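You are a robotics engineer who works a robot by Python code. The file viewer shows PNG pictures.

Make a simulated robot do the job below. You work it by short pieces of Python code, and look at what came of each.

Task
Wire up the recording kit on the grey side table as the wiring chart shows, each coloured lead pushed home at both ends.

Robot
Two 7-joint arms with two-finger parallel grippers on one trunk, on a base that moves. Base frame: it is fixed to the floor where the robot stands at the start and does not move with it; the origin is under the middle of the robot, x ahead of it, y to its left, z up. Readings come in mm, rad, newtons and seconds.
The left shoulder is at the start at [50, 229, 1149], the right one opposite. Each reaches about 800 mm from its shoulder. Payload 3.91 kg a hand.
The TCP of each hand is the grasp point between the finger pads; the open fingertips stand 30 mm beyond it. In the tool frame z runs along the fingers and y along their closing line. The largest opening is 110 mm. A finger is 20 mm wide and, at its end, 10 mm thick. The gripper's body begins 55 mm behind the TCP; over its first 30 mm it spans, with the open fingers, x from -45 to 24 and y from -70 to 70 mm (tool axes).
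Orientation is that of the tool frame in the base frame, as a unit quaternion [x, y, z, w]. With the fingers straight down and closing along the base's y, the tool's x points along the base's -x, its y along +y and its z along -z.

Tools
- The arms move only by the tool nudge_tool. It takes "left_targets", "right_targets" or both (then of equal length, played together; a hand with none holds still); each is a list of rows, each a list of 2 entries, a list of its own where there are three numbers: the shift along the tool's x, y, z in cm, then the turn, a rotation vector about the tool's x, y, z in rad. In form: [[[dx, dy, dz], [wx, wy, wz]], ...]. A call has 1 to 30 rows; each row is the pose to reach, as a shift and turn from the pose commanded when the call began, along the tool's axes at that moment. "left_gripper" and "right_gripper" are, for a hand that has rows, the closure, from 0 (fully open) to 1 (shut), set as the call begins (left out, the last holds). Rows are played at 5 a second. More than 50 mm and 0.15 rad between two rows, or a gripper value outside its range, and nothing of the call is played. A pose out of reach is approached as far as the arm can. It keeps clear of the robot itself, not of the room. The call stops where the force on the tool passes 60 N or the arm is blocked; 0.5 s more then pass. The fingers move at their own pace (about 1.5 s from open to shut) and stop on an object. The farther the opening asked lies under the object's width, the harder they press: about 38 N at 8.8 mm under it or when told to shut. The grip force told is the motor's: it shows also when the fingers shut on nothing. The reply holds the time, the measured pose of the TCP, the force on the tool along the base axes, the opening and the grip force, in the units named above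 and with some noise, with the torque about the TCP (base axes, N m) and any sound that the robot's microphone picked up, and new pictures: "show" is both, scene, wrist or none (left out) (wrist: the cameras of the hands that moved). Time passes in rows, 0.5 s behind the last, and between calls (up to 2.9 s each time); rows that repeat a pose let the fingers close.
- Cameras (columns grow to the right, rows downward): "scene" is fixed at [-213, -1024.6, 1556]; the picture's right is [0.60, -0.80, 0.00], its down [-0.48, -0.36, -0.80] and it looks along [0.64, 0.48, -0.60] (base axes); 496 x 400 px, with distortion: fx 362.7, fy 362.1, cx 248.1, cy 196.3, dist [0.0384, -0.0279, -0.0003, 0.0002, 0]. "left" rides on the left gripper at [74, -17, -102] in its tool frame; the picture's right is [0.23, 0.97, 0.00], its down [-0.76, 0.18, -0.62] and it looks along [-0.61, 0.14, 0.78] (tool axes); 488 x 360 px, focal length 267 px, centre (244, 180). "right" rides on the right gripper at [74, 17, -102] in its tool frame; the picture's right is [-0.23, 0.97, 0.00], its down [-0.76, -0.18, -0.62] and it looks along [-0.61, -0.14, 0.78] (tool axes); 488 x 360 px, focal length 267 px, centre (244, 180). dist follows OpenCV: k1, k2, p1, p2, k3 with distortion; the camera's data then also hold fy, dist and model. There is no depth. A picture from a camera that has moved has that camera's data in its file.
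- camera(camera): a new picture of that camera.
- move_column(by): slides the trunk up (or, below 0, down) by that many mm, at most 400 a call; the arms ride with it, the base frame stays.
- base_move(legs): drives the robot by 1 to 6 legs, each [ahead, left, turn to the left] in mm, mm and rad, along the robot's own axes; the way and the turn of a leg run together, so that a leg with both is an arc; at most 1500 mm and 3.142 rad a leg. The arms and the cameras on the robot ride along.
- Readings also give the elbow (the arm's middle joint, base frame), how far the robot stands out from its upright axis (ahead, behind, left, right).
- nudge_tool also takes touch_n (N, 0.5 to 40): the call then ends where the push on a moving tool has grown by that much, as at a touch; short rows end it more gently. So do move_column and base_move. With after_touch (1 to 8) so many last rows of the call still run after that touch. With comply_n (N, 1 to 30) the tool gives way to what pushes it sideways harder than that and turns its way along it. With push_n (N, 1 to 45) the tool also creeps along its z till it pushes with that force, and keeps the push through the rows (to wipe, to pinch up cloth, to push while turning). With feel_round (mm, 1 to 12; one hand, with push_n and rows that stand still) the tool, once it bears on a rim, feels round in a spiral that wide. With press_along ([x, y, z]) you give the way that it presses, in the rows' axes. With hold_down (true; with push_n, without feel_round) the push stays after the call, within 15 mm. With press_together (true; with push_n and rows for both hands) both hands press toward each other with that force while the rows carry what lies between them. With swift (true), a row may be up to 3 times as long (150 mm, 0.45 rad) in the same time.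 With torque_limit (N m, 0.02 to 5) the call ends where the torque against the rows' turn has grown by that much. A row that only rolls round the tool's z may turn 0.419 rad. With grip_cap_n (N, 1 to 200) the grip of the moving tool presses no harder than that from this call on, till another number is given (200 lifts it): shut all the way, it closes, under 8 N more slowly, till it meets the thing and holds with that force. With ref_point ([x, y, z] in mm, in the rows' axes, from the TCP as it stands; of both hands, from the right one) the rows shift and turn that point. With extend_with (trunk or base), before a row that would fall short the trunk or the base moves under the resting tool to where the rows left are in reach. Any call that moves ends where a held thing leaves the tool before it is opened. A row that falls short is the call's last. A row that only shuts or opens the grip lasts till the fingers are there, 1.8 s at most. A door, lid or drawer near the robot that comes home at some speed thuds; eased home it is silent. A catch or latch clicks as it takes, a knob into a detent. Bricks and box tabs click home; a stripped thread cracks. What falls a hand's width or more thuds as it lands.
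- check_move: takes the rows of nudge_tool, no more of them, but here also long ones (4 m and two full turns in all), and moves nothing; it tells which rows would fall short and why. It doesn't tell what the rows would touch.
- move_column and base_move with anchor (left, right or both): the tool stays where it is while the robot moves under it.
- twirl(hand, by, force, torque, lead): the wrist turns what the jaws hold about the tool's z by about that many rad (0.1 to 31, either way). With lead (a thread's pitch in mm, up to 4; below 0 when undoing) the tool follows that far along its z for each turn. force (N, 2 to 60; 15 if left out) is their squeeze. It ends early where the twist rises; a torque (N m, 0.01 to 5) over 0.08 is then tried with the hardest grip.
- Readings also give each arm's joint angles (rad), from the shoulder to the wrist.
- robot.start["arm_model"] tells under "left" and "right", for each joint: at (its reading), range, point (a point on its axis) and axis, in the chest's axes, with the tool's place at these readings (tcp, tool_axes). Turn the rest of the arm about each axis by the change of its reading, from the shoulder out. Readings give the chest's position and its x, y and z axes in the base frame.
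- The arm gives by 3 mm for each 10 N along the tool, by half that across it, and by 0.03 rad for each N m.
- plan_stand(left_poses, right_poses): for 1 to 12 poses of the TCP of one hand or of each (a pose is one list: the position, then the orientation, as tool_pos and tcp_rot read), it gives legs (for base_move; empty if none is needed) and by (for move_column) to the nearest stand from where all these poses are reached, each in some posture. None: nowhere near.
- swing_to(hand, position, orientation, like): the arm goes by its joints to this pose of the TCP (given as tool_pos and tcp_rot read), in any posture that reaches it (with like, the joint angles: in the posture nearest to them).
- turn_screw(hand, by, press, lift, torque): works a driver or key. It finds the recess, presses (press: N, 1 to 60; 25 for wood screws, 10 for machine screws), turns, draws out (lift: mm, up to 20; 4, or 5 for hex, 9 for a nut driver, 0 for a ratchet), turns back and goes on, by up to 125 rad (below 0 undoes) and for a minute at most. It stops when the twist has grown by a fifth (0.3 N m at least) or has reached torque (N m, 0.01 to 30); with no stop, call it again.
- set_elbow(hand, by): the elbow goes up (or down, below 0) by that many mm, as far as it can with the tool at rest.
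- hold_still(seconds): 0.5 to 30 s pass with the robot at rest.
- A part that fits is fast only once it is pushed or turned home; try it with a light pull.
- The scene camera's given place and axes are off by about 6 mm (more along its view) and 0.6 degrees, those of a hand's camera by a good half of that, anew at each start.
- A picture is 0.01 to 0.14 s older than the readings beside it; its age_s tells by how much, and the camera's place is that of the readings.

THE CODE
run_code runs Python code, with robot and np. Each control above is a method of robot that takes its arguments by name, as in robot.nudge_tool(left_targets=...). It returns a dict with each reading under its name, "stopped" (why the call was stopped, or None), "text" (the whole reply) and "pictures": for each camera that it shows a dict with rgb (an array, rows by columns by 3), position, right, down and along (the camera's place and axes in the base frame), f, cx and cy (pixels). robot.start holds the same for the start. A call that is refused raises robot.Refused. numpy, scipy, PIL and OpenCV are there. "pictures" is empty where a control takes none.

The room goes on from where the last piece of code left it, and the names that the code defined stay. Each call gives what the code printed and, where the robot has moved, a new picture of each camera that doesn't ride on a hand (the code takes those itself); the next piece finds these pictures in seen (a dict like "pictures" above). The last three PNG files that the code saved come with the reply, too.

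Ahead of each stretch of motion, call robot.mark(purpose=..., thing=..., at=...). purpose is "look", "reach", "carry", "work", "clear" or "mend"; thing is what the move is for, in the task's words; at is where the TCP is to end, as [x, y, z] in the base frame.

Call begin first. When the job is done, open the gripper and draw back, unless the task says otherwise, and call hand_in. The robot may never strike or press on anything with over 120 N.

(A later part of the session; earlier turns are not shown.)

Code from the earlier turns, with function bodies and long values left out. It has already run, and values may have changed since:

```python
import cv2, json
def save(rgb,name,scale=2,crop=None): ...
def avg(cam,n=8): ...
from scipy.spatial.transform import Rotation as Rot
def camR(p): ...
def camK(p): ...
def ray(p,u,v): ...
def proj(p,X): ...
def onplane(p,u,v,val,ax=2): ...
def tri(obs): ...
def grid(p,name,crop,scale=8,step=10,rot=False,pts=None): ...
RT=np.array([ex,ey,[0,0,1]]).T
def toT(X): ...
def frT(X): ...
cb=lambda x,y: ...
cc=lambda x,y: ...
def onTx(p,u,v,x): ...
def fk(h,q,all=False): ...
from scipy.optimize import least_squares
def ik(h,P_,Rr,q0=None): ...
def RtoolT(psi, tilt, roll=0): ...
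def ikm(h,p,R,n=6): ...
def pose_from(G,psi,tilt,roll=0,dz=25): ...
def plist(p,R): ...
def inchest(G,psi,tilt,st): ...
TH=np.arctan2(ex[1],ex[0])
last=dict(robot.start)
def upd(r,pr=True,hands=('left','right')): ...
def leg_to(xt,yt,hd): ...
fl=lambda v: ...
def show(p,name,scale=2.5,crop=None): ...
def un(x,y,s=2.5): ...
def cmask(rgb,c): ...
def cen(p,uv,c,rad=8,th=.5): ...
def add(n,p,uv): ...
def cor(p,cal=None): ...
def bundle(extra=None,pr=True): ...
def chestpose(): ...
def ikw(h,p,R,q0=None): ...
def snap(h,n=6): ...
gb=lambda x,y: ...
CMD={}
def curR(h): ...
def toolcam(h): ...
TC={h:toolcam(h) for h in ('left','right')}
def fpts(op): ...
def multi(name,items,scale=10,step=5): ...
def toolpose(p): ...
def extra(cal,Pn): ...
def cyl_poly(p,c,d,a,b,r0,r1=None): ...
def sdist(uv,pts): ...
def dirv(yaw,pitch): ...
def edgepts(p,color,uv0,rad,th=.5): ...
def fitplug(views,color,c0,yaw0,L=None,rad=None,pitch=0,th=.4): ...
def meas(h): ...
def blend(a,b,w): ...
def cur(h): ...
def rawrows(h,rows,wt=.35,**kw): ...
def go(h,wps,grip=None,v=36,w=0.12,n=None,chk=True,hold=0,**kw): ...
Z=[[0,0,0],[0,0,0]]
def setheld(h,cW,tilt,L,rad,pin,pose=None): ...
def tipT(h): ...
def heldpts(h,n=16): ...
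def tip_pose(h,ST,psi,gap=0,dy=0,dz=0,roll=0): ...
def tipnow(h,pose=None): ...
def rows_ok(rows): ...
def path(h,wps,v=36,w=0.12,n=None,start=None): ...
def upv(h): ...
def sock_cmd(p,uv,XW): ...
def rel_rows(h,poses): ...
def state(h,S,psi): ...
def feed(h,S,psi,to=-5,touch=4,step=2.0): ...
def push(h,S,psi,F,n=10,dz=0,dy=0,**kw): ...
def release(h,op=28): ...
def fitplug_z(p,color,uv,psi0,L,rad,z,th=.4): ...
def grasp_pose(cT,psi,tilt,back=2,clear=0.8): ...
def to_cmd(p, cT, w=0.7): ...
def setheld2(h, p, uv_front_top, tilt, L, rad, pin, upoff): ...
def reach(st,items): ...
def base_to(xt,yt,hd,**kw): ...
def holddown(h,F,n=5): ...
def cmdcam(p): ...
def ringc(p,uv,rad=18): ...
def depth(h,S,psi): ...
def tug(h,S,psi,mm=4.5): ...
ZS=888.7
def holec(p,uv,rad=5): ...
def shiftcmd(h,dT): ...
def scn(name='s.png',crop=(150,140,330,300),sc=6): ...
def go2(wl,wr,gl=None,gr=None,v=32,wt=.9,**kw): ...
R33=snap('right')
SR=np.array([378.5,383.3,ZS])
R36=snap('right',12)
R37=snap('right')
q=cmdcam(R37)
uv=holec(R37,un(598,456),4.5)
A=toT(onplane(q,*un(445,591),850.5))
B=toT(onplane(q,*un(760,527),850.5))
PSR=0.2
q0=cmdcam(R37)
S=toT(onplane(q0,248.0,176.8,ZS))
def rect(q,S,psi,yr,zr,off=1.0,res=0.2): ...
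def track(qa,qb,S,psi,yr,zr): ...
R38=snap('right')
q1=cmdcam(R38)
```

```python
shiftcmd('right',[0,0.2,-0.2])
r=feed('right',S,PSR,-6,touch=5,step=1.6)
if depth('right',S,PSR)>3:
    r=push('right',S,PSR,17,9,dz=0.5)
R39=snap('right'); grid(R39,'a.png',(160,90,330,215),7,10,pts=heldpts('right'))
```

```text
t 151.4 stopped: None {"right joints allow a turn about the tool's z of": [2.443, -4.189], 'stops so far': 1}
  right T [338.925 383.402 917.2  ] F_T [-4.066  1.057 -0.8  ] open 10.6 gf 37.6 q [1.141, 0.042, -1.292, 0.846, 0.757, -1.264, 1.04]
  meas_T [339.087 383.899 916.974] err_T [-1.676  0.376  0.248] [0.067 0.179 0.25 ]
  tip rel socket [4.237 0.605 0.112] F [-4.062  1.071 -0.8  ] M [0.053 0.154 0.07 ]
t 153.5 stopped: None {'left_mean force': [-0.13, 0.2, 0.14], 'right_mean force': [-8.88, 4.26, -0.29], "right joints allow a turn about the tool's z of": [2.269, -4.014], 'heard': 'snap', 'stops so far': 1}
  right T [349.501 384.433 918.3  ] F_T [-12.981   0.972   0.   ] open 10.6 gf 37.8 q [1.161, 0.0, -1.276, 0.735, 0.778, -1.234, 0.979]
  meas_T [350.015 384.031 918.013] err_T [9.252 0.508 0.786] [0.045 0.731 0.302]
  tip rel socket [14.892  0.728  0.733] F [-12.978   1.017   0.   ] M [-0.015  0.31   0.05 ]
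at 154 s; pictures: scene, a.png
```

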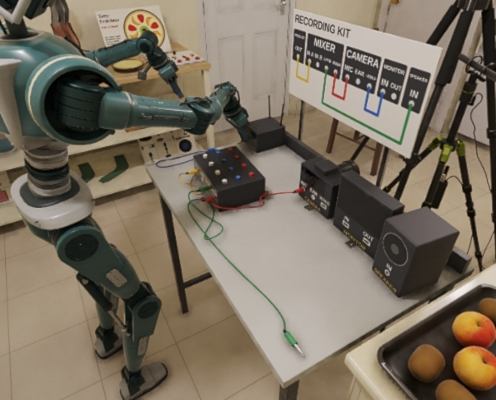

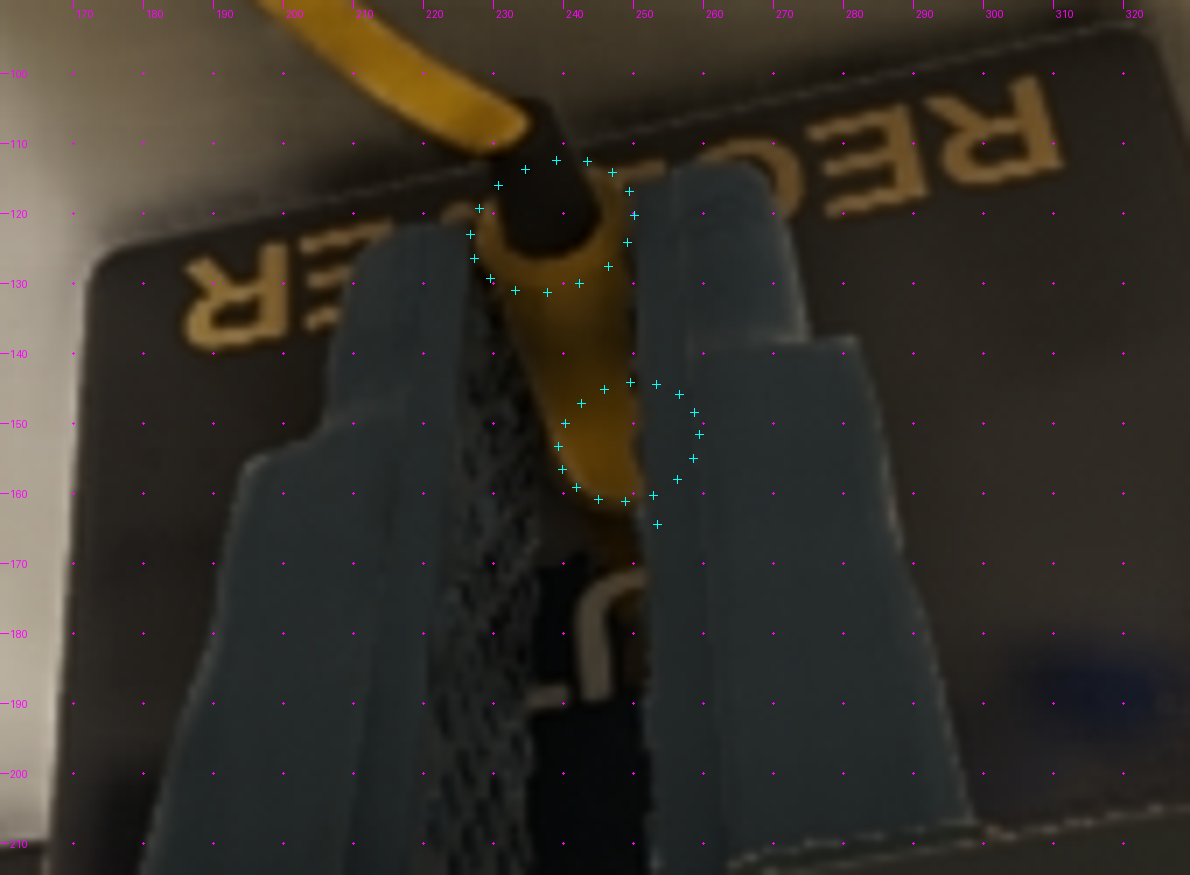

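```python
r=tug('right',S,PSR,7)
if depth('right',S,PSR)>11.5:
    robot.mark(purpose='clear',thing='yellow plug in receiver OUT',at=fl(CMD['right'][0]+[0,0,40]))
    release('right',30)
    robot.mark(purpose='reach',thing='blue plugs',at=fl(frT([228,423,896])))
    p,R=CMD['right']
    r=go('right',[(p-R[:,2]*32,R),pose_from((213,426,908),-6,12,dz=28)],v=22,wt=.9)
    R40=snap('right',10); show(R40,'r.png')
```

```text
t 154.2 stopped: None {"right joints allow a turn about the tool's z of": [2.443, -4.014], 'stops so far': 1}
  right T [349.134 384.272 917.8  ] F_T [-0.15   2.336 -2.2  ] open 10.6 gf 37.7 q [1.152, 0.017, -1.279, 0.775, 0.761, -1.237, 1.0]
  meas_T [349.649 384.215 917.733] err_T [ 6.634  0.246 -0.368] [ 0.061 -0.624  0.126]
  tip rel socket [14.835  1.038  0.926] F [-0.142  2.337 -2.2  ] M [0.069 0.117 0.09 ]
t 155.0 stopped: None {'left_mean force': [0.0, -0.16, 0.05], 'right_mean force': [0.01, 0.96, -0.59], "right joints allow a turn about the tool's z of": [2.443, -4.014], 'stops so far': 1}
  right T [349.884 384.055 918.5  ] F_T [-0.407 -0.069  0.6  ] open 29.6 gf 0.1 q [1.155, 0.016, -1.278, 0.768, 0.763, -1.239, 0.998]
  meas_T [349.911 382.728 918.999] err_T [ 0.262 -1.487  1.266] [-0.015 -0.078 -0.347]
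t 157.4 stopped: None {"right joints allow a turn about the tool's z of": [2.094, -4.538], 'stops so far': 1}
  right T [206.991 426.363 936.5  ] F_T [-0.172  0.143 -0.5  ] open 29.6 gf 0.1 q [1.058, 0.044, -1.269, 1.253, 0.792, -1.609, 1.415]
  meas_T [207.443 425.006 936.281] err_T [ 0.232 -1.602  0.893] [0.197 0.086 0.13 ]
at 157 s; pictures: scene, r.png
```

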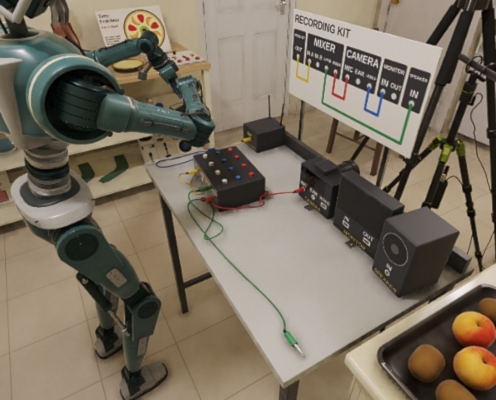

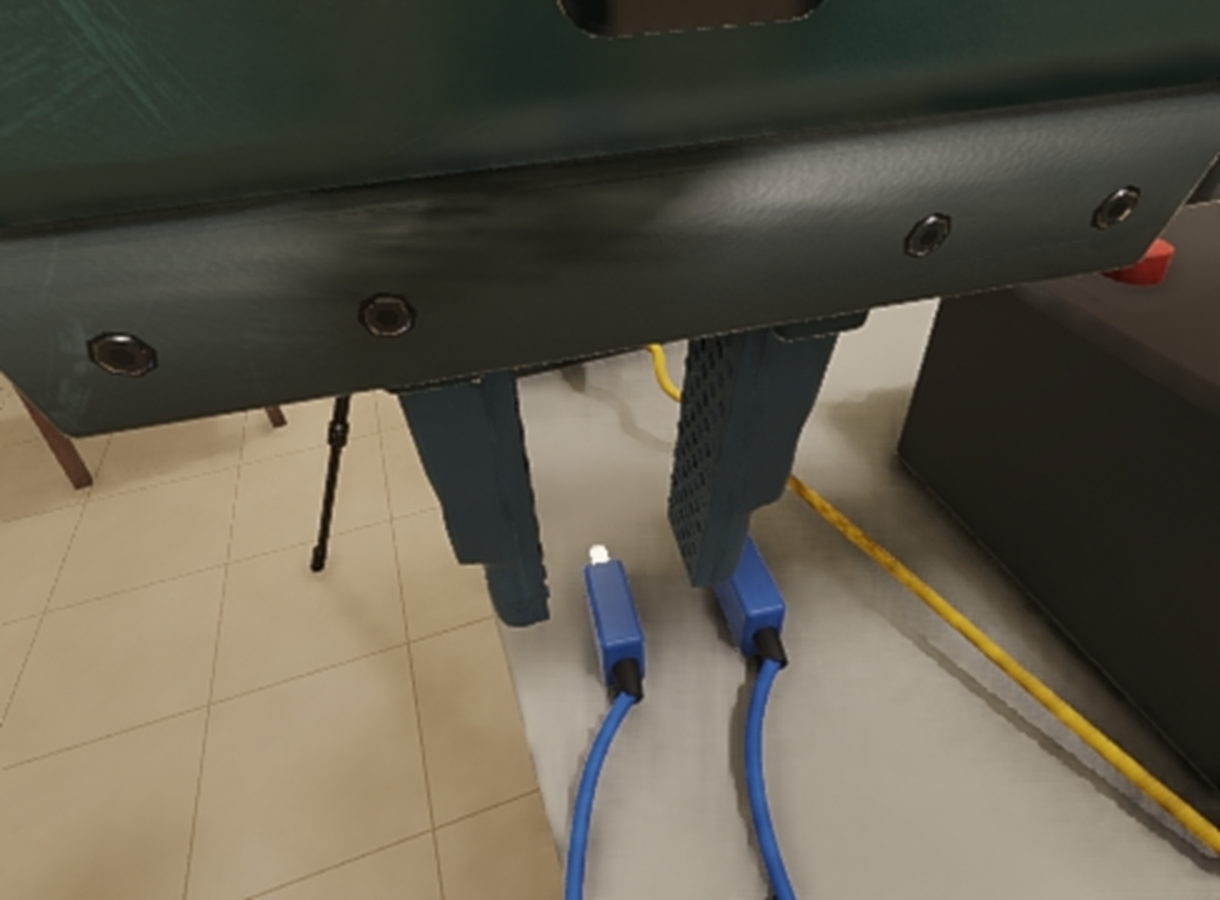

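```python
def box_poly(q,c,yaw,dims,roll=0):
    Rb=Rot.from_euler('ZYX',[yaw,0,roll]).as_matrix(); s=np.array([[a,b,c_] for a in(-1,1) for b in(-1,1) for c_ in(-1,1)])*np.array(dims)/2
    return proj(q,c+s@Rb.T)
def fitbox(views,c0,psi0,dims,free=True,zt=850.3,th=.4):
    E=[(cor(p),edgepts(p,'blue',proj(cor(p),frT(c0)),45,th)) for p in views]
    x=np.r_[frT(c0)[:2],TH+np.radians(psi0),dims]
    C=lambda x:np.r_[x[:2],zt+x[5]/2]
    for it in range(4):
        EE=[(q,e[(sdist(cyl_poly(q,C(x),dirv(x[2],0),-x[3]/2-10,-x[3]/2,3,4),e)>2)&(np.abs(sdist(box_poly(q,C(x),x[2],x[3:]),e))<(8 if it<2 else 2.5))]) for q,e in E]
        s=least_squares(lambda x:np.concatenate([sdist(box_poly(q,C(x),x[2],x[3:]),e) for q,e in EE]+[(x[3:]-dims)*(0.05 if free else 30)]),x,loss='soft_l1',f_scale=.3); x=s.x
    print('box',toT(C(x)),'psi',np.degrees(x[2]-TH).round(2),x[3:],'rms',np.sqrt(np.mean(s.fun**2)).round(2)); return toT(C(x)),np.degrees(x[2]-TH),x[3:]
fitbox([R36],np.array([233,422,860]),-5,[29,11,20]); fitbox([R36],np.array([228,382,860]),-5,[29,11,20])
b1,pb1,_=fitbox([R40],np.array([233,422,860]),-5,[29,11,20],False)
b2,pb2,_=fitbox([R36,R40],np.array([228,382,860]),-5,[29,11,20],False)
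print('yellow',[toT(onplane(cor(R40),*un(*a),z)).round(0) for a,z in [((795,485),868),((900,572),865),((1050,700),860)]])
show(R40,'a.png',11,(160,65,270,155))
```

```text
box [231.691 420.749 860.026] psi -6.92 [28.08  10.404 19.453] rms 0.17
box [227.583 381.587 859.458] psi -6.82 [29.347 10.496 18.316] rms 0.69
box [231.044 418.47  860.299] psi -7.1 [28.999 10.994 19.998] rms 0.37
box [227.957 380.836 861.36 ] psi -5.43 [29.201 10.978 22.119] rms 3.31
yellow [array([256., 347., 868.]), array([215., 337., 865.]), array([172., 325., 860.])]
at 157 s; pictures: a.png
```

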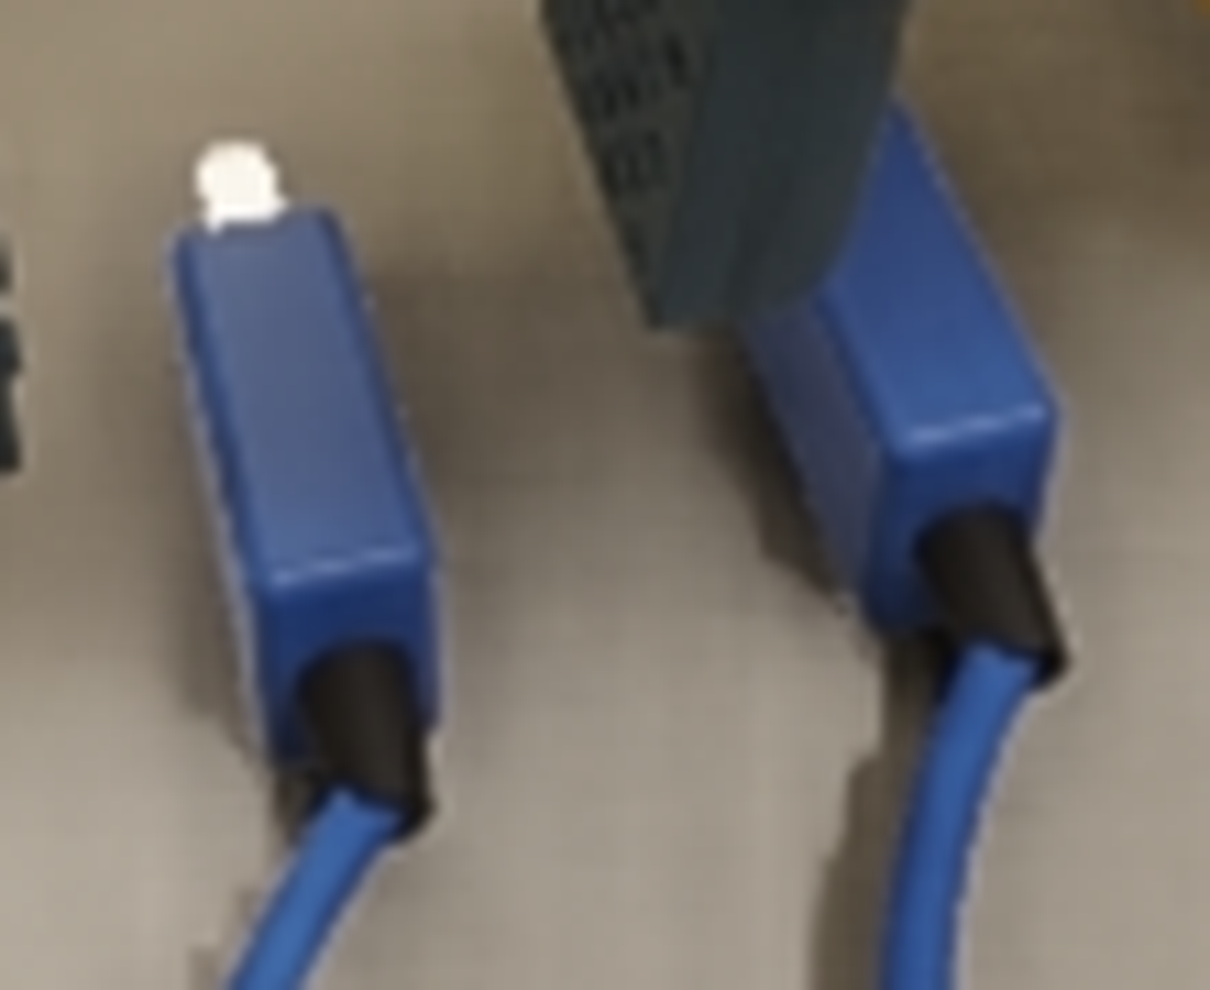

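```python
bc=to_cmd(R40,b1,1); print(bc); pb=-7.0; ey_=dirv(np.radians(pb+90),0); ex_=dirv(np.radians(pb),0)
def bp(dy,h,tilt=6,back=2): G=bc+ey_*dy-ex_*back; G[2]=850.3+h; return pose_from(G,pb,tilt,dz=30)
r=go('right',[bp(-3,30,7),bp(-4,15)],v=15,touch_n=4,wt=.7)
robot.mark(purpose='work',thing='tip the blue plugs flat',at=fl(bp(-23,18)[0]))
if not r['stopped']:
    r=rawrows('right',rel_rows('right',[bp(-8,15),bp(-12,15.3),bp(-16,16),bp(-20,17),bp(-23,18)]),touch_n=4)
R41=snap('right',8); show(R41,'r.png')
```

```text
[230.465 420.063 860.299]
t 159.8 stopped: None {"right joints allow a turn about the tool's z of": [2.094, -4.363], 'stops so far': 1}
  right T [223.86  417.268 894.6  ] F_T [ 0.516 -0.429  0.3  ] open 29.6 gf 0.0 q [1.021, 0.007, -1.241, 1.04, 0.836, -1.517, 1.297]
  meas_T [224.209 417.34  893.723] err_T [-0.67   0.621 -1.413] [-0.247 -0.215 -0.354]
t 161.2 stopped: None {"right joints allow a turn about the tool's z of": [2.269, -4.363], 'stops so far': 1}
  right T [222.749 397.13  898.3  ] F_T [-0.195 -0.304 -0.3  ] open 29.6 gf 0.2 q [1.005, 0.079, -1.227, 1.14, 0.846, -1.543, 1.295]
  meas_T [223.172 397.638 897.676] err_T [ 0.608 -0.222 -0.46 ] [0.005 0.157 0.186]
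at 161 s; pictures: scene, r.png
```

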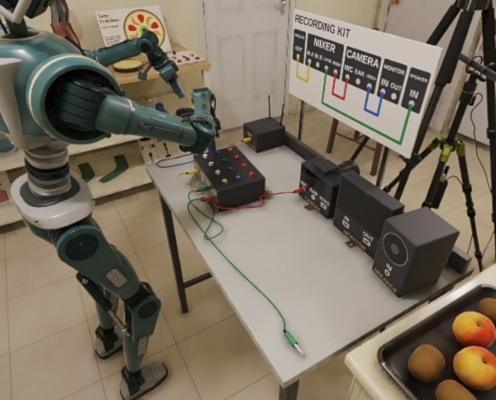

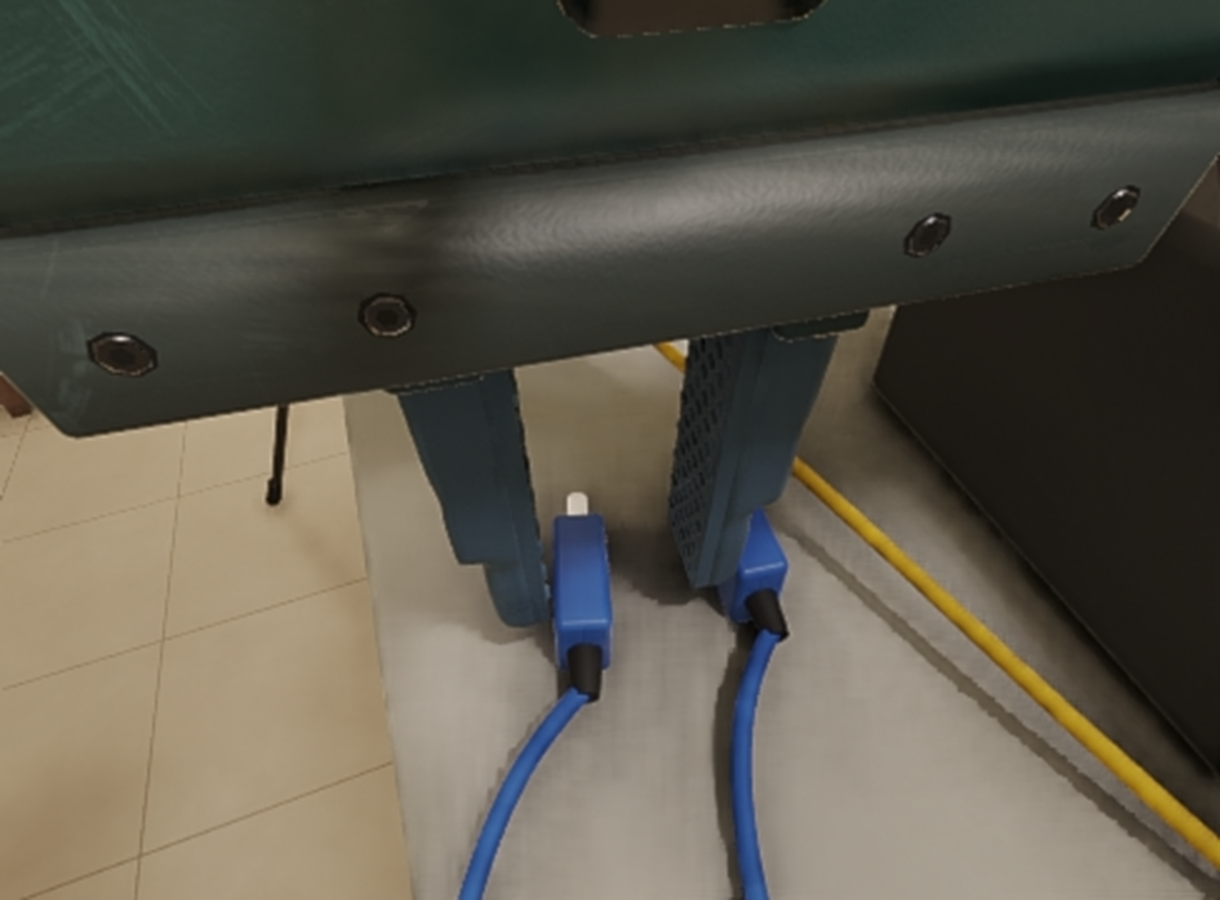

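```python
def boxpts(lo,hi,n=5): return np.stack(np.meshgrid(*[np.linspace(a,b,n) for a,b in zip(lo,hi)]),-1).reshape(-1,3)
def handpts(h,op=12):
    Cc=camR(TC[h]); t=np.linspace(0,6.28,12,endpoint=False)
    return {'body':boxpts([-45,-54,-100],[24,54,-55],7),'cam':TC[h]['position']+boxpts([-20,-20,-28],[20,20,4])@Cc.T,'fing':np.r_[boxpts([-10,-op/2-10,0],[10,op/2+10,30]),boxpts([-12,-op/2-20,-55],[12,op/2+20,5])],
      'wrist':np.array([[50*np.cos(a),50*np.sin(a),z] for a in t for z in(-110,-150,-190,-235)])}
OBST={'mixer':((189,185),-3.6,(77,113),935),'knobs':((186,186),-3.6,(54,92),946),'recv':((445,384),0,(66,53),922),'camera':((398,-42),.5,(33,75),972),'hump':((398,-42),.5,(22,28),992),'mon':((388,-227),.5,(22,91),1022),'spk':((395,-376),-7,(62,51),1012),'rail':((530,0),.5,(20,450),900),'micplug':((345,8),0,(22,7),895),'recvplug':((360,384),0,(22,7),895),'table':((290,0),.5,(302,450),850.3)}
def sdbox(X,o):
    c,ps,hw,top=o; Y=(X[:,:2]-c)@Rot.from_euler('z',ps,degrees=True).as_matrix()[:2,:2]; d=np.c_[np.abs(Y)-hw,X[:,2]-top]
    return np.linalg.norm(np.maximum(d,0),axis=1)+np.minimum(d.max(1),0)
def clearance(h,poses,op=12,lim=25,q0=None):
    out={}
    for p,R in poses:
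        for k,X in handpts(h,op).items():
            XT=toT(p+X@R.T)
            for n,o in OBST.items():
                d=sdbox(XT,o).min()
                if d<lim: out[k,n]=min(out.get((k,n),99),round(float(d),1))
    return out
def rows2poses(h,rows):
    p0,R0_=CMD[h]; return [(p0+R0_@np.array(a)*10,R0_@Rot.from_rotvec(b).as_matrix()) for a,b in rows]
print(RtoolT(0,0,54)[:,2])
for Lx,Ly,ps in [(410,235,-35),(405,230,-28),(400,225,-40)]:
    lay=pose_from((Lx,Ly,864),ps,0,54,dz=30); re=grasp_pose((Lx+3,Ly+3,855.5),ps,22)
    print(Lx,Ly,ps,clearance('right',[lay]),clearance('right',[re],32)); 
    for a in (lay,re):
        q,e=ikw('right',*a); c,C=chestpose(); print('   ',q,round(e,1),toT(C@fk('right',q,True)[2][3]+c))
b1,pb1,_=fitbox([R41],np.array([229,405,860]),-15,[28.2,10.5,19.6],False)
tp,tR=toolpose(R41); print(tR.T@(frT(b1)-tp))
```

```text
[ 0.     0.809 -0.588]
410 235 -35 {('body', 'table'): 20.0, ('cam', 'mixer'): 7.1, ('cam', 'knobs'): 14.8, ('fing', 'table'): 0.8, ('wrist', 'mixer'): 24.7} {('body', 'recv'): 16.9, ('fing', 'table'): 1.3}
    [ 0.666  0.416 -0.498  0.933  1.371 -0.775  0.572] 0.0 [  23.69     5.254 1043.929]
    [ 1.164  0.045 -1.241  0.418  0.744 -1.196  1.306] 0.0 [  92.032  144.539 1142.077]
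405 230 -28 {('body', 'table'): 20.0, ('cam', 'mixer'): 7.1, ('cam', 'knobs'): 15.8, ('fing', 'table'): 0.8, ('wrist', 'camera'): 13.4} {('body', 'recv'): 24.2, ('cam', 'mixer'): 13.8, ('fing', 'table'): 1.3}
    [ 0.706  0.395 -0.439  0.827  1.446 -0.908  0.363] 0.0 [  32.538   12.467 1050.585]
    [ 1.118  0.166 -1.23   0.645  0.726 -1.225  1.258] 0.0 [  93.067  106.486 1129.908]
400 225 -40 {('body', 'table'): 20.0, ('cam', 'mixer'): 1.8, ('cam', 'knobs'): 5.5, ('fing', 'table'): 0.8, ('wrist', 'mixer'): 9.5, ('wrist', 'knobs'): 20.9} {('fing', 'table'): 1.3}
    [ 0.599  0.488 -0.556  1.084  1.294 -0.679  0.784] 0.0 [   8.138  -17.992 1038.428]
    [ 1.139  0.103 -1.232  0.537  0.716 -1.27   1.429] 0.0 [  92.86   126.227 1135.354]
box [226.085 405.019 860.1  ] psi -16.59 [28.199 11.77  19.601] rms 2.46
[ 2.105  7.092 36.933]
at 161 s; pictures: none, as the robot has not moved
```

```python
q=cmdcam(R41); A=toT(onplane(q,*un(579,516),869.5)); B=toT(onplane(q,*un(584,622),869.5)); b1=(A+B)/2; pb1=np.degrees(np.arctan2(*(A-B)[1::-1])); print(b1,pb1,np.linalg.norm(A-B))
G=b1.copy(); G[2]=850.6+13.0
tg=pose_from(G,pb1+2,0,dz=30)
robot.mark(purpose='reach',thing='blue plug',at=fl(tg[0]))
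r=go('right',[tg],grip=22,v=6,wt=.6)
r=rawrows('right',[Z],right_gripper=1.0)
R42=snap('right',8); show(R42,'r.png')
```

```text
[226.801 404.074 869.5  ] -16.25188082628597 27.36964305154615
t 162.4 stopped: None {"right joints allow a turn about the tool's z of": [2.094, -4.363], 'stops so far': 1}
  right T [225.652 406.699 893.8  ] F_T [ 0.83 -0.4   0.3 ] open 21.5 gf 0.0 q [1.016, 0.012, -1.168, 0.983, 0.902, -1.557, 1.325]
  meas_T [226.229 406.24  893.577] err_T [-0.572  2.166 -0.023] [-0.168  0.181  0.061]
t 162.9 stopped: None {'left_mean force': [0.2, -0.18, -0.03], 'right_mean force': [-0.17, -0.02, -0.35], "right joints allow a turn about the tool's z of": [2.094, -4.363], 'stops so far': 1}
  right T [227.342 405.584 894.2  ] F_T [ 0.263 -0.103 -0.2  ] open 11.0 gf 37.7 q [1.018, 0.012, -1.168, 0.979, 0.902, -1.555, 1.321]
  meas_T [227.765 405.921 894.225] err_T [1.307 0.547 0.639] [-0.059  0.028 -0.025]
at 163 s; pictures: scene, r.png
```

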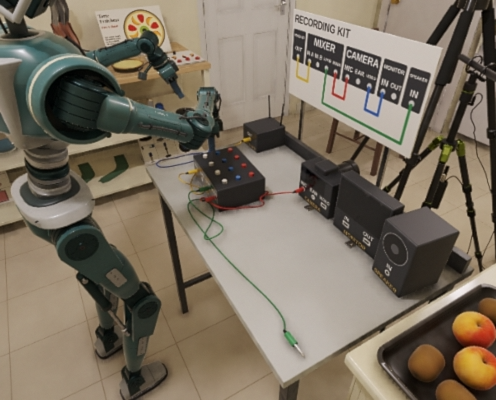

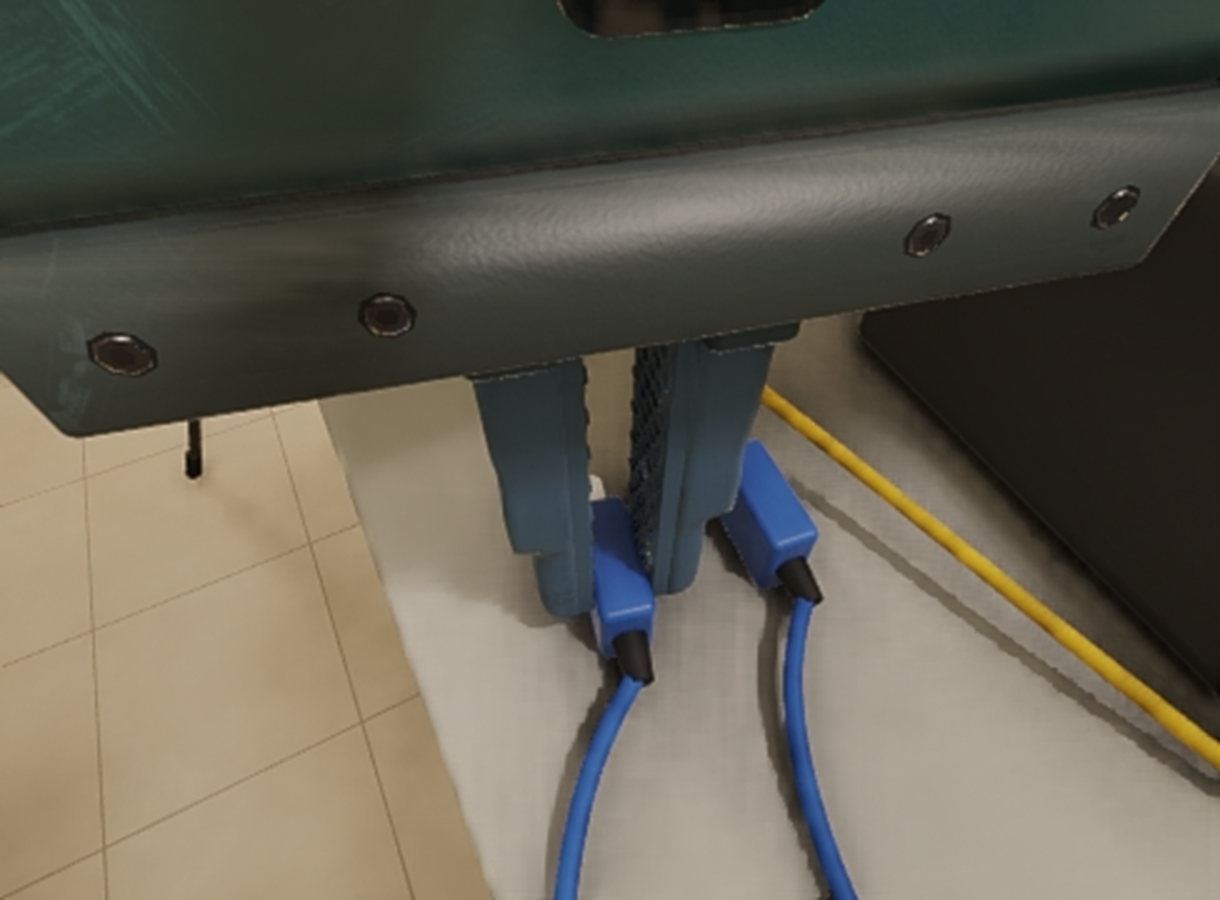

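```python
LAY=(414,236); PL=-33
def layp(xy,z,ps,roll=54,side=0): return pose_from(np.array([xy[0],xy[1],z])+side*dirv(np.radians(ps-90),0),ps,0,roll,dz=30)
p,R=CMD['right']
w=[(p+RT@[5,3,35],R),pose_from((315,408,945),-18,0,8,dz=30),pose_from((362,325,948),-26,0,28,dz=30),pose_from((408,250,920),-32,0,48,dz=30),layp(LAY,878,PL)]
print(clearance('right',rows2poses('right',path('right',w,22))+[layp(LAY,864,PL)]))
robot.mark(purpose='carry',thing='blue plug, laid flat for a new grip',at=fl(layp(LAY,864,PL)[0]))
r=go('right',w,v=22,wt=.9)
R43=snap('right',8); show(R43,'r.png'); S8=scn(crop=(150,100,330,250)); print(toT(last['right_elbow']))
```

```text
{('fing', 'table'): 0.8, ('cam', 'mixer'): 9.2, ('body', 'table'): 20.0, ('cam', 'knobs'): 19.9}
t 167.5 stopped: None {"right joints allow a turn about the tool's z of": [2.443, -3.491], 'stops so far': 1}
  right T [400.478 215.27  894.8  ] F_T [0.034 0.67  1.4  ] open 11.0 gf 38.1 q [0.716, 0.44, -0.552, 0.916, 1.438, -0.798, 0.548]
  meas_T [400.914 215.335 895.408] err_T [ 0.133 -0.31  -0.226] [ 0.072 -0.105  0.043]
[  31.72     2.375 1052.3  ]
at 167 s; pictures: scene, r.png, s.png
```

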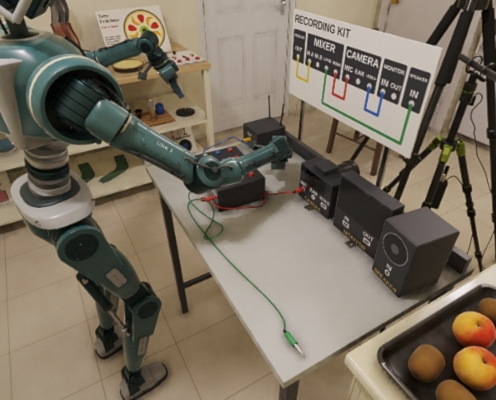

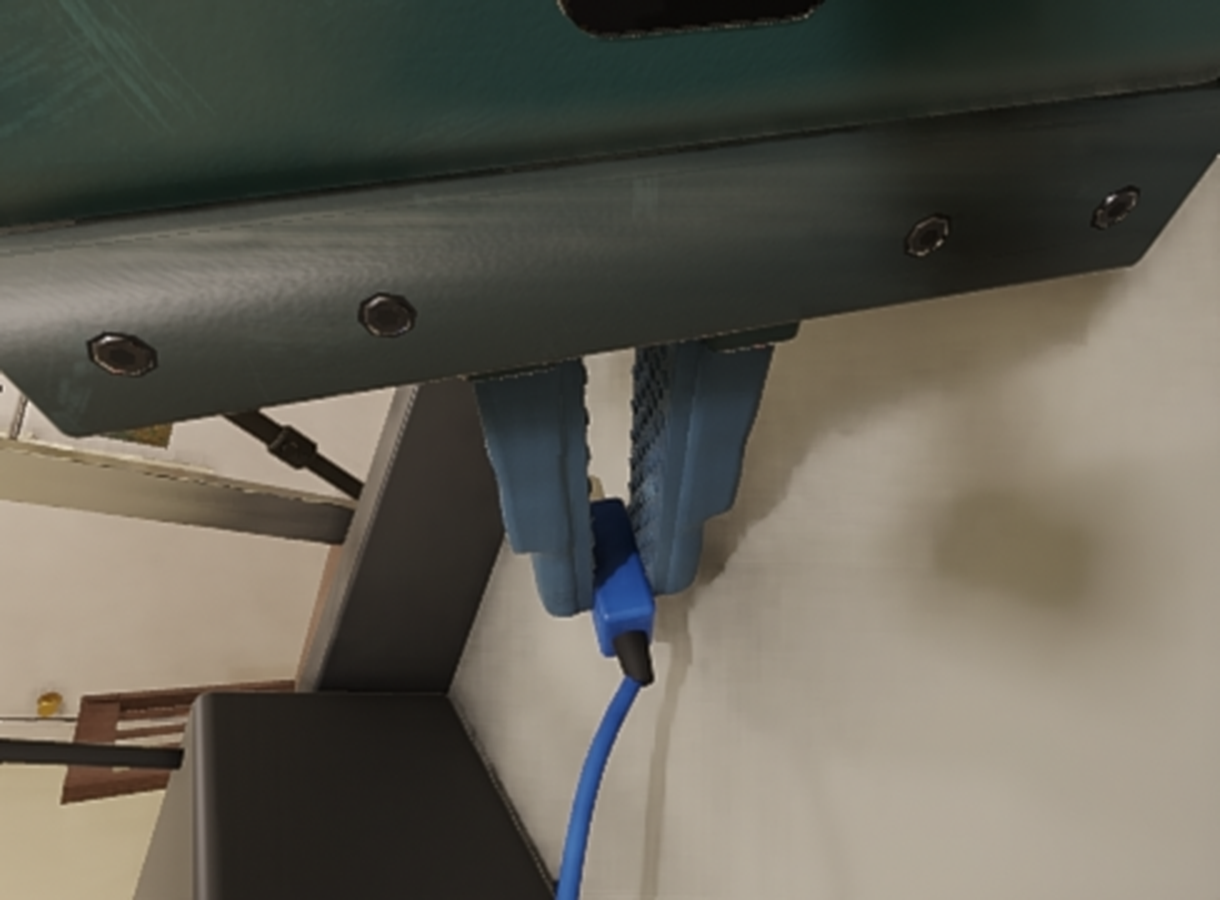

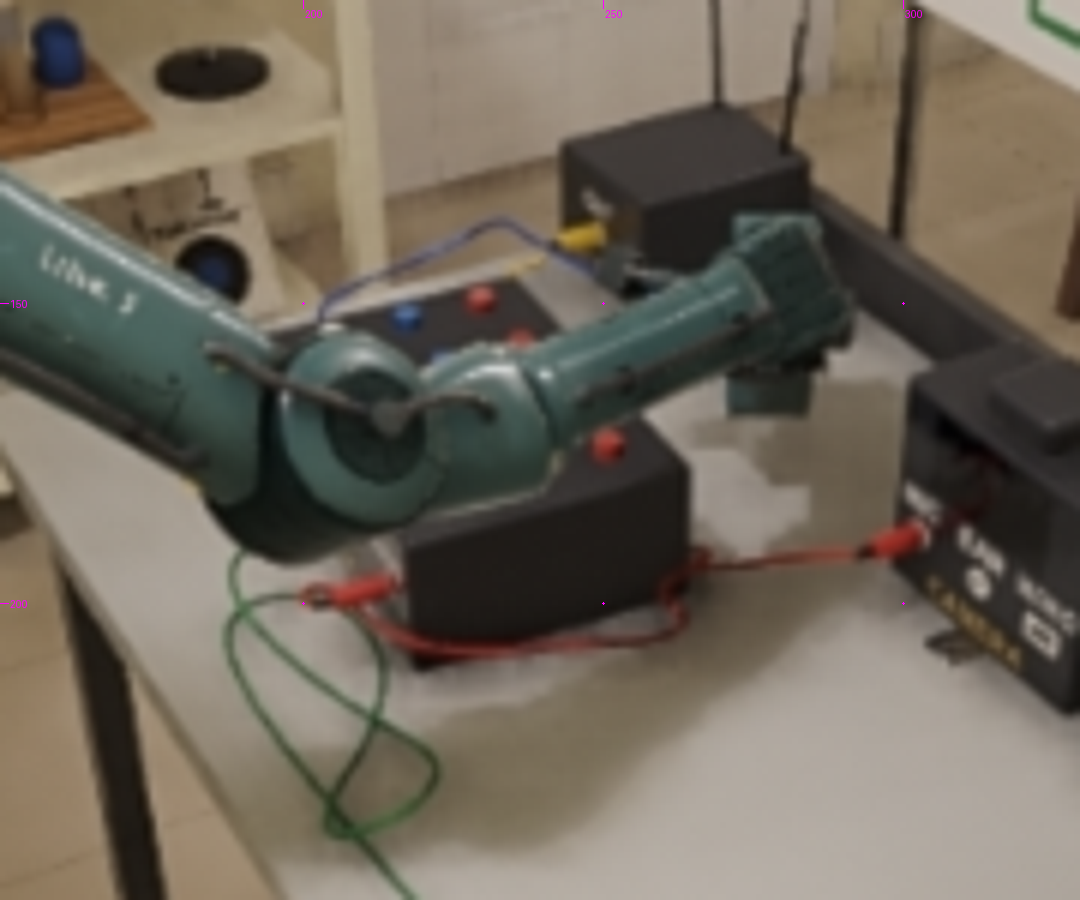

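```python
r=rawrows('right',rel_rows('right',[layp(LAY,z,PL,ro) for z,ro in [(873,55),(869,56),(866.5,57),(864.5,57),(863,57),(861.5,57)]]),touch_n=3)
R44=snap('right',8); show(R44,'r.png'); p,R=meas('right'); print(toT(p+R[:,2]*30),np.array(r['right_ft_torque'])@R)
```

```text
t 169.3 stopped: stopped in row 6 (right hand): the force on the tool changed by as much as was asked; the commanded pose now lies on the row's line, as far along as the tool got {"right joints allow a turn about the tool's z of": [2.618, -3.316], 'stops so far': 1, 'stopped in row 6 (right hand)': "the force on the tool changed by as much as was asked; the commanded pose now lies on the row's line, as far along as the tool got"}
  right T [400.02 215.07 880.6 ] F_T [ 0.647 -0.481  0.4  ] open 11.0 gf 38.0 q [0.689, 0.408, -0.501, 0.852, 1.511, -0.778, 0.41]
  meas_T [400.614 214.615 880.175] err_T [ 0.317 -0.284  2.336] [-0.123  0.232  0.098]
[414.215 235.704 863.736] [ 0.028 -0.012  0.001]
at 169 s; pictures: scene, r.png
```

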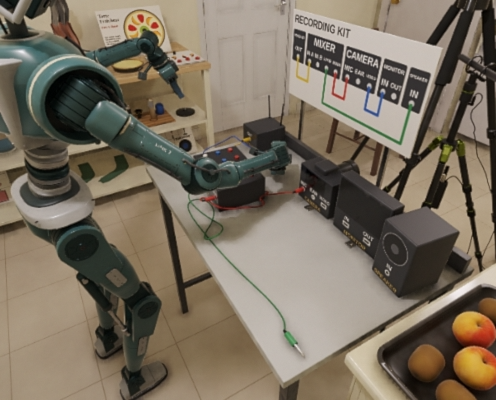

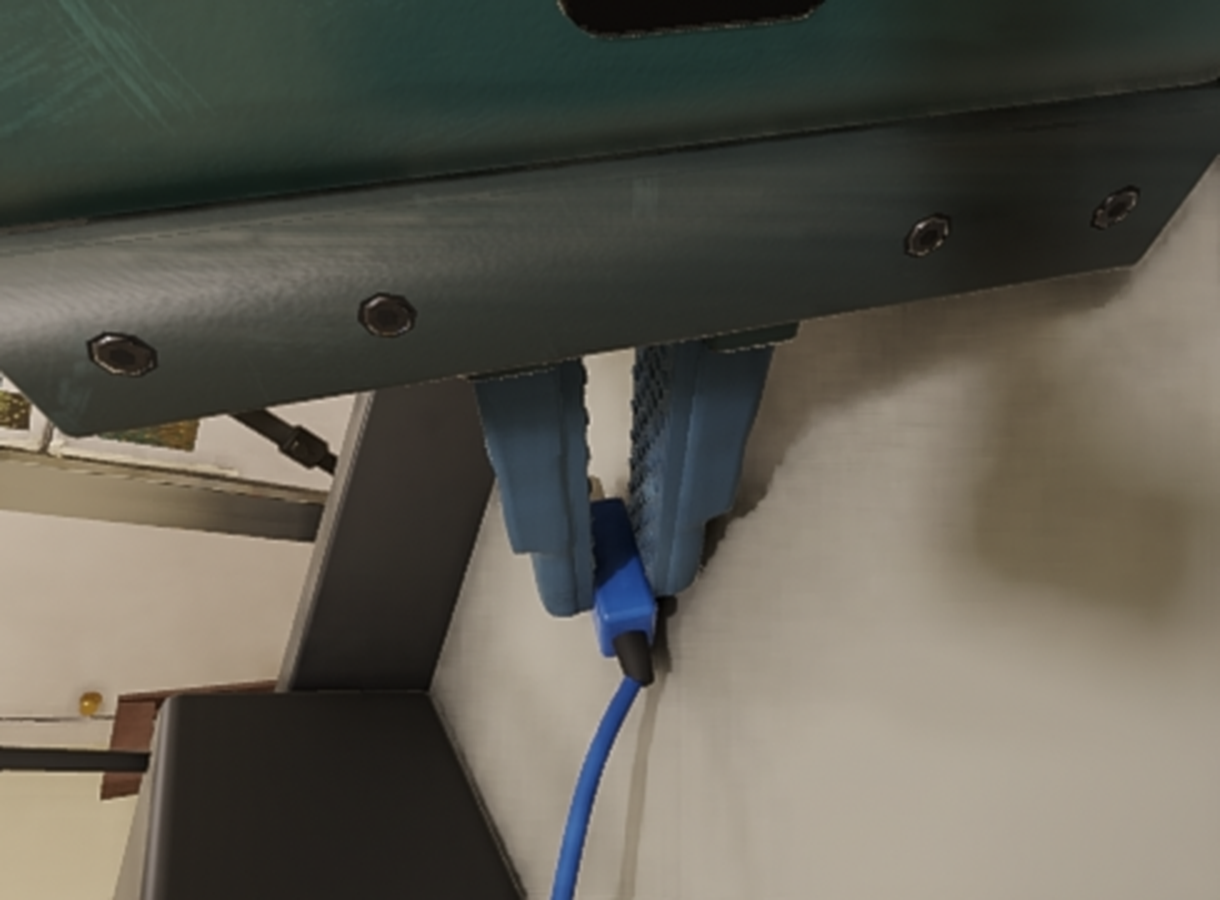

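```python
def letflat(ps):
    p,R=CMD['right']; sd=RT@dirv(np.radians(ps-90),0); y=R[:,1]
    return rawrows('right',rel_rows('right',[(p+y*4.5,R),(p+y*4.8+sd*3,R),(p+y*4.8+sd*8,R),(p+y*4.8+sd*14,R),(p+y*4.8+sd*22+[0,0,1],R)]),right_gripper=1-20/110)
robot.mark(purpose='clear',thing='blue plug laid flat',at=fl(CMD['right'][0]+RT@dirv(np.radians(PL-90),0)*20))
r=letflat(PL)
R45=snap('right',8); show(R45,'r.png')
```

```text
t 170.7 stopped: None {"right joints allow a turn about the tool's z of": [2.618, -3.316], 'stops so far': 1}
  right T [389.551 197.599 884.3  ] F_T [ 0.326  0.252 -0.2  ] open 19.8 gf 0.0 q [0.641, 0.464, -0.489, 0.944, 1.51, -0.792, 0.449]
  meas_T [390.047 197.416 884.907] err_T [-0.021 -0.952 -0.283] [-0.091  0.012 -0.024]
at 171 s; pictures: scene, r.png
```

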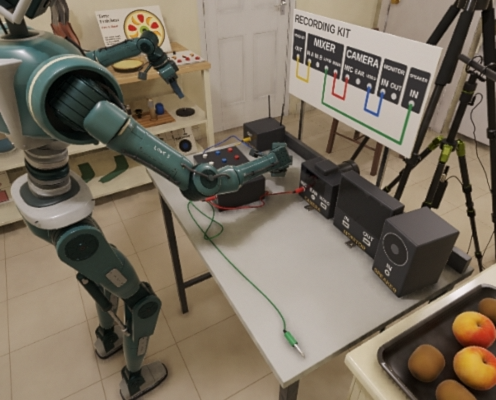

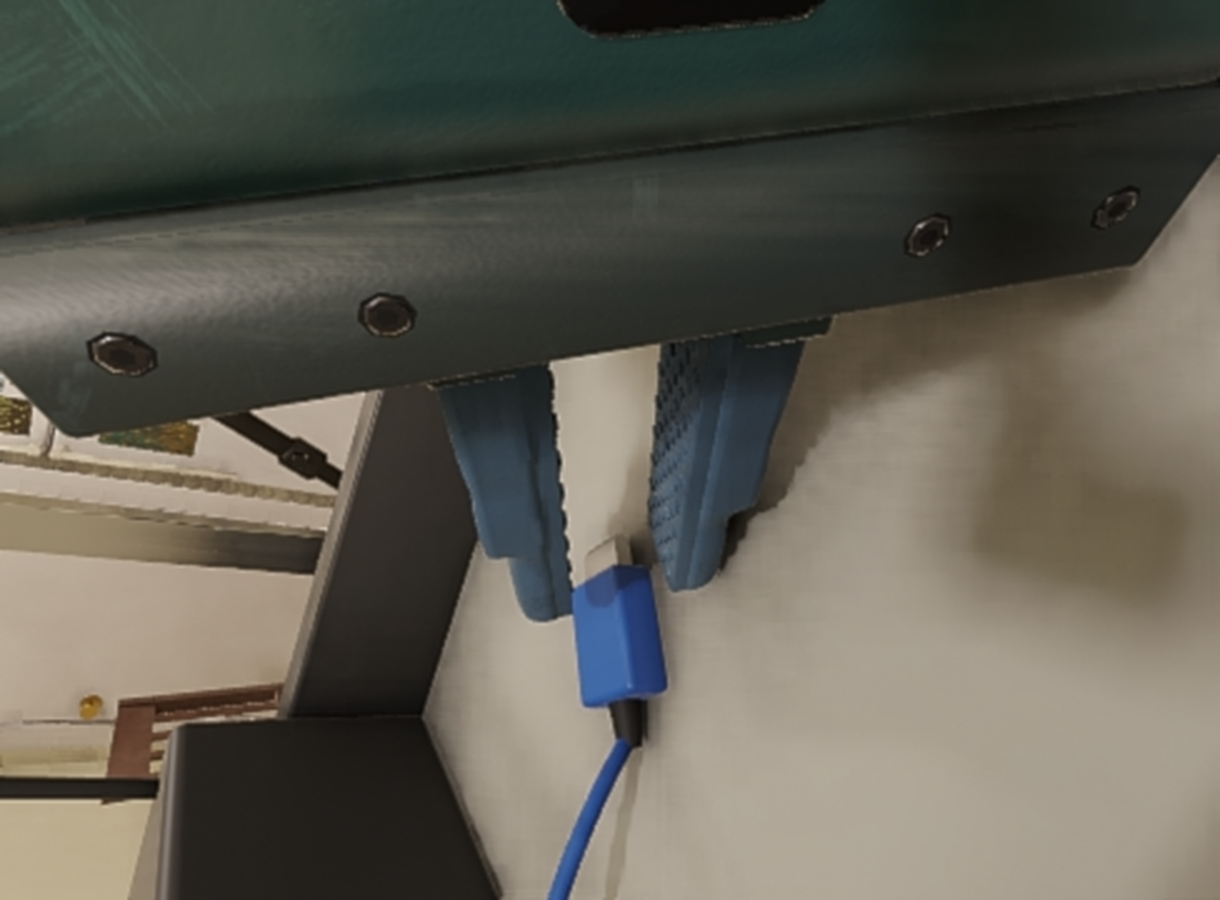

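```python
robot.mark(purpose='reach',thing='other blue plug',at=fl(frT([224,367,894])))
p,R=CMD['right']
w=[(p+[0,0,40],R),pose_from((365,265,985),-25,3,28,dz=30),pose_from((275,350,1000),-14,5,6,dz=30),pose_from((205,372,960),-10,5,0,dz=30)]
print(clearance('right',rows2poses('right',path('right',w,28)),22))
r=go('right',w,grip=24,v=28,wt=.9)
R46=snap('right',8); show(R46,'r.png'); L8=snap('left'); show(L8,'l.png',2); S9=scn(crop=(150,100,330,250))
```

```text
{('cam', 'mixer'): 10.6, ('cam', 'knobs'): 15.8, ('fing', 'table'): 9.6}
t 174.4 stopped: None {"right joints allow a turn about the tool's z of": [1.745, -4.538], 'stops so far': 1}
  right T [202.635 374.014 987.8  ] F_T [-0.435  0.246 -0.9  ] open 23.8 gf 0.1 q [1.068, 0.19, -1.129, 1.447, 0.932, -1.791, 1.452]
  meas_T [202.995 373.285 987.934] err_T [ 0.57   0.831 -1.952] [ 0.157 -0.284 -0.35 ]
at 174 s; pictures: scene, r.png, l.png, s.png
```

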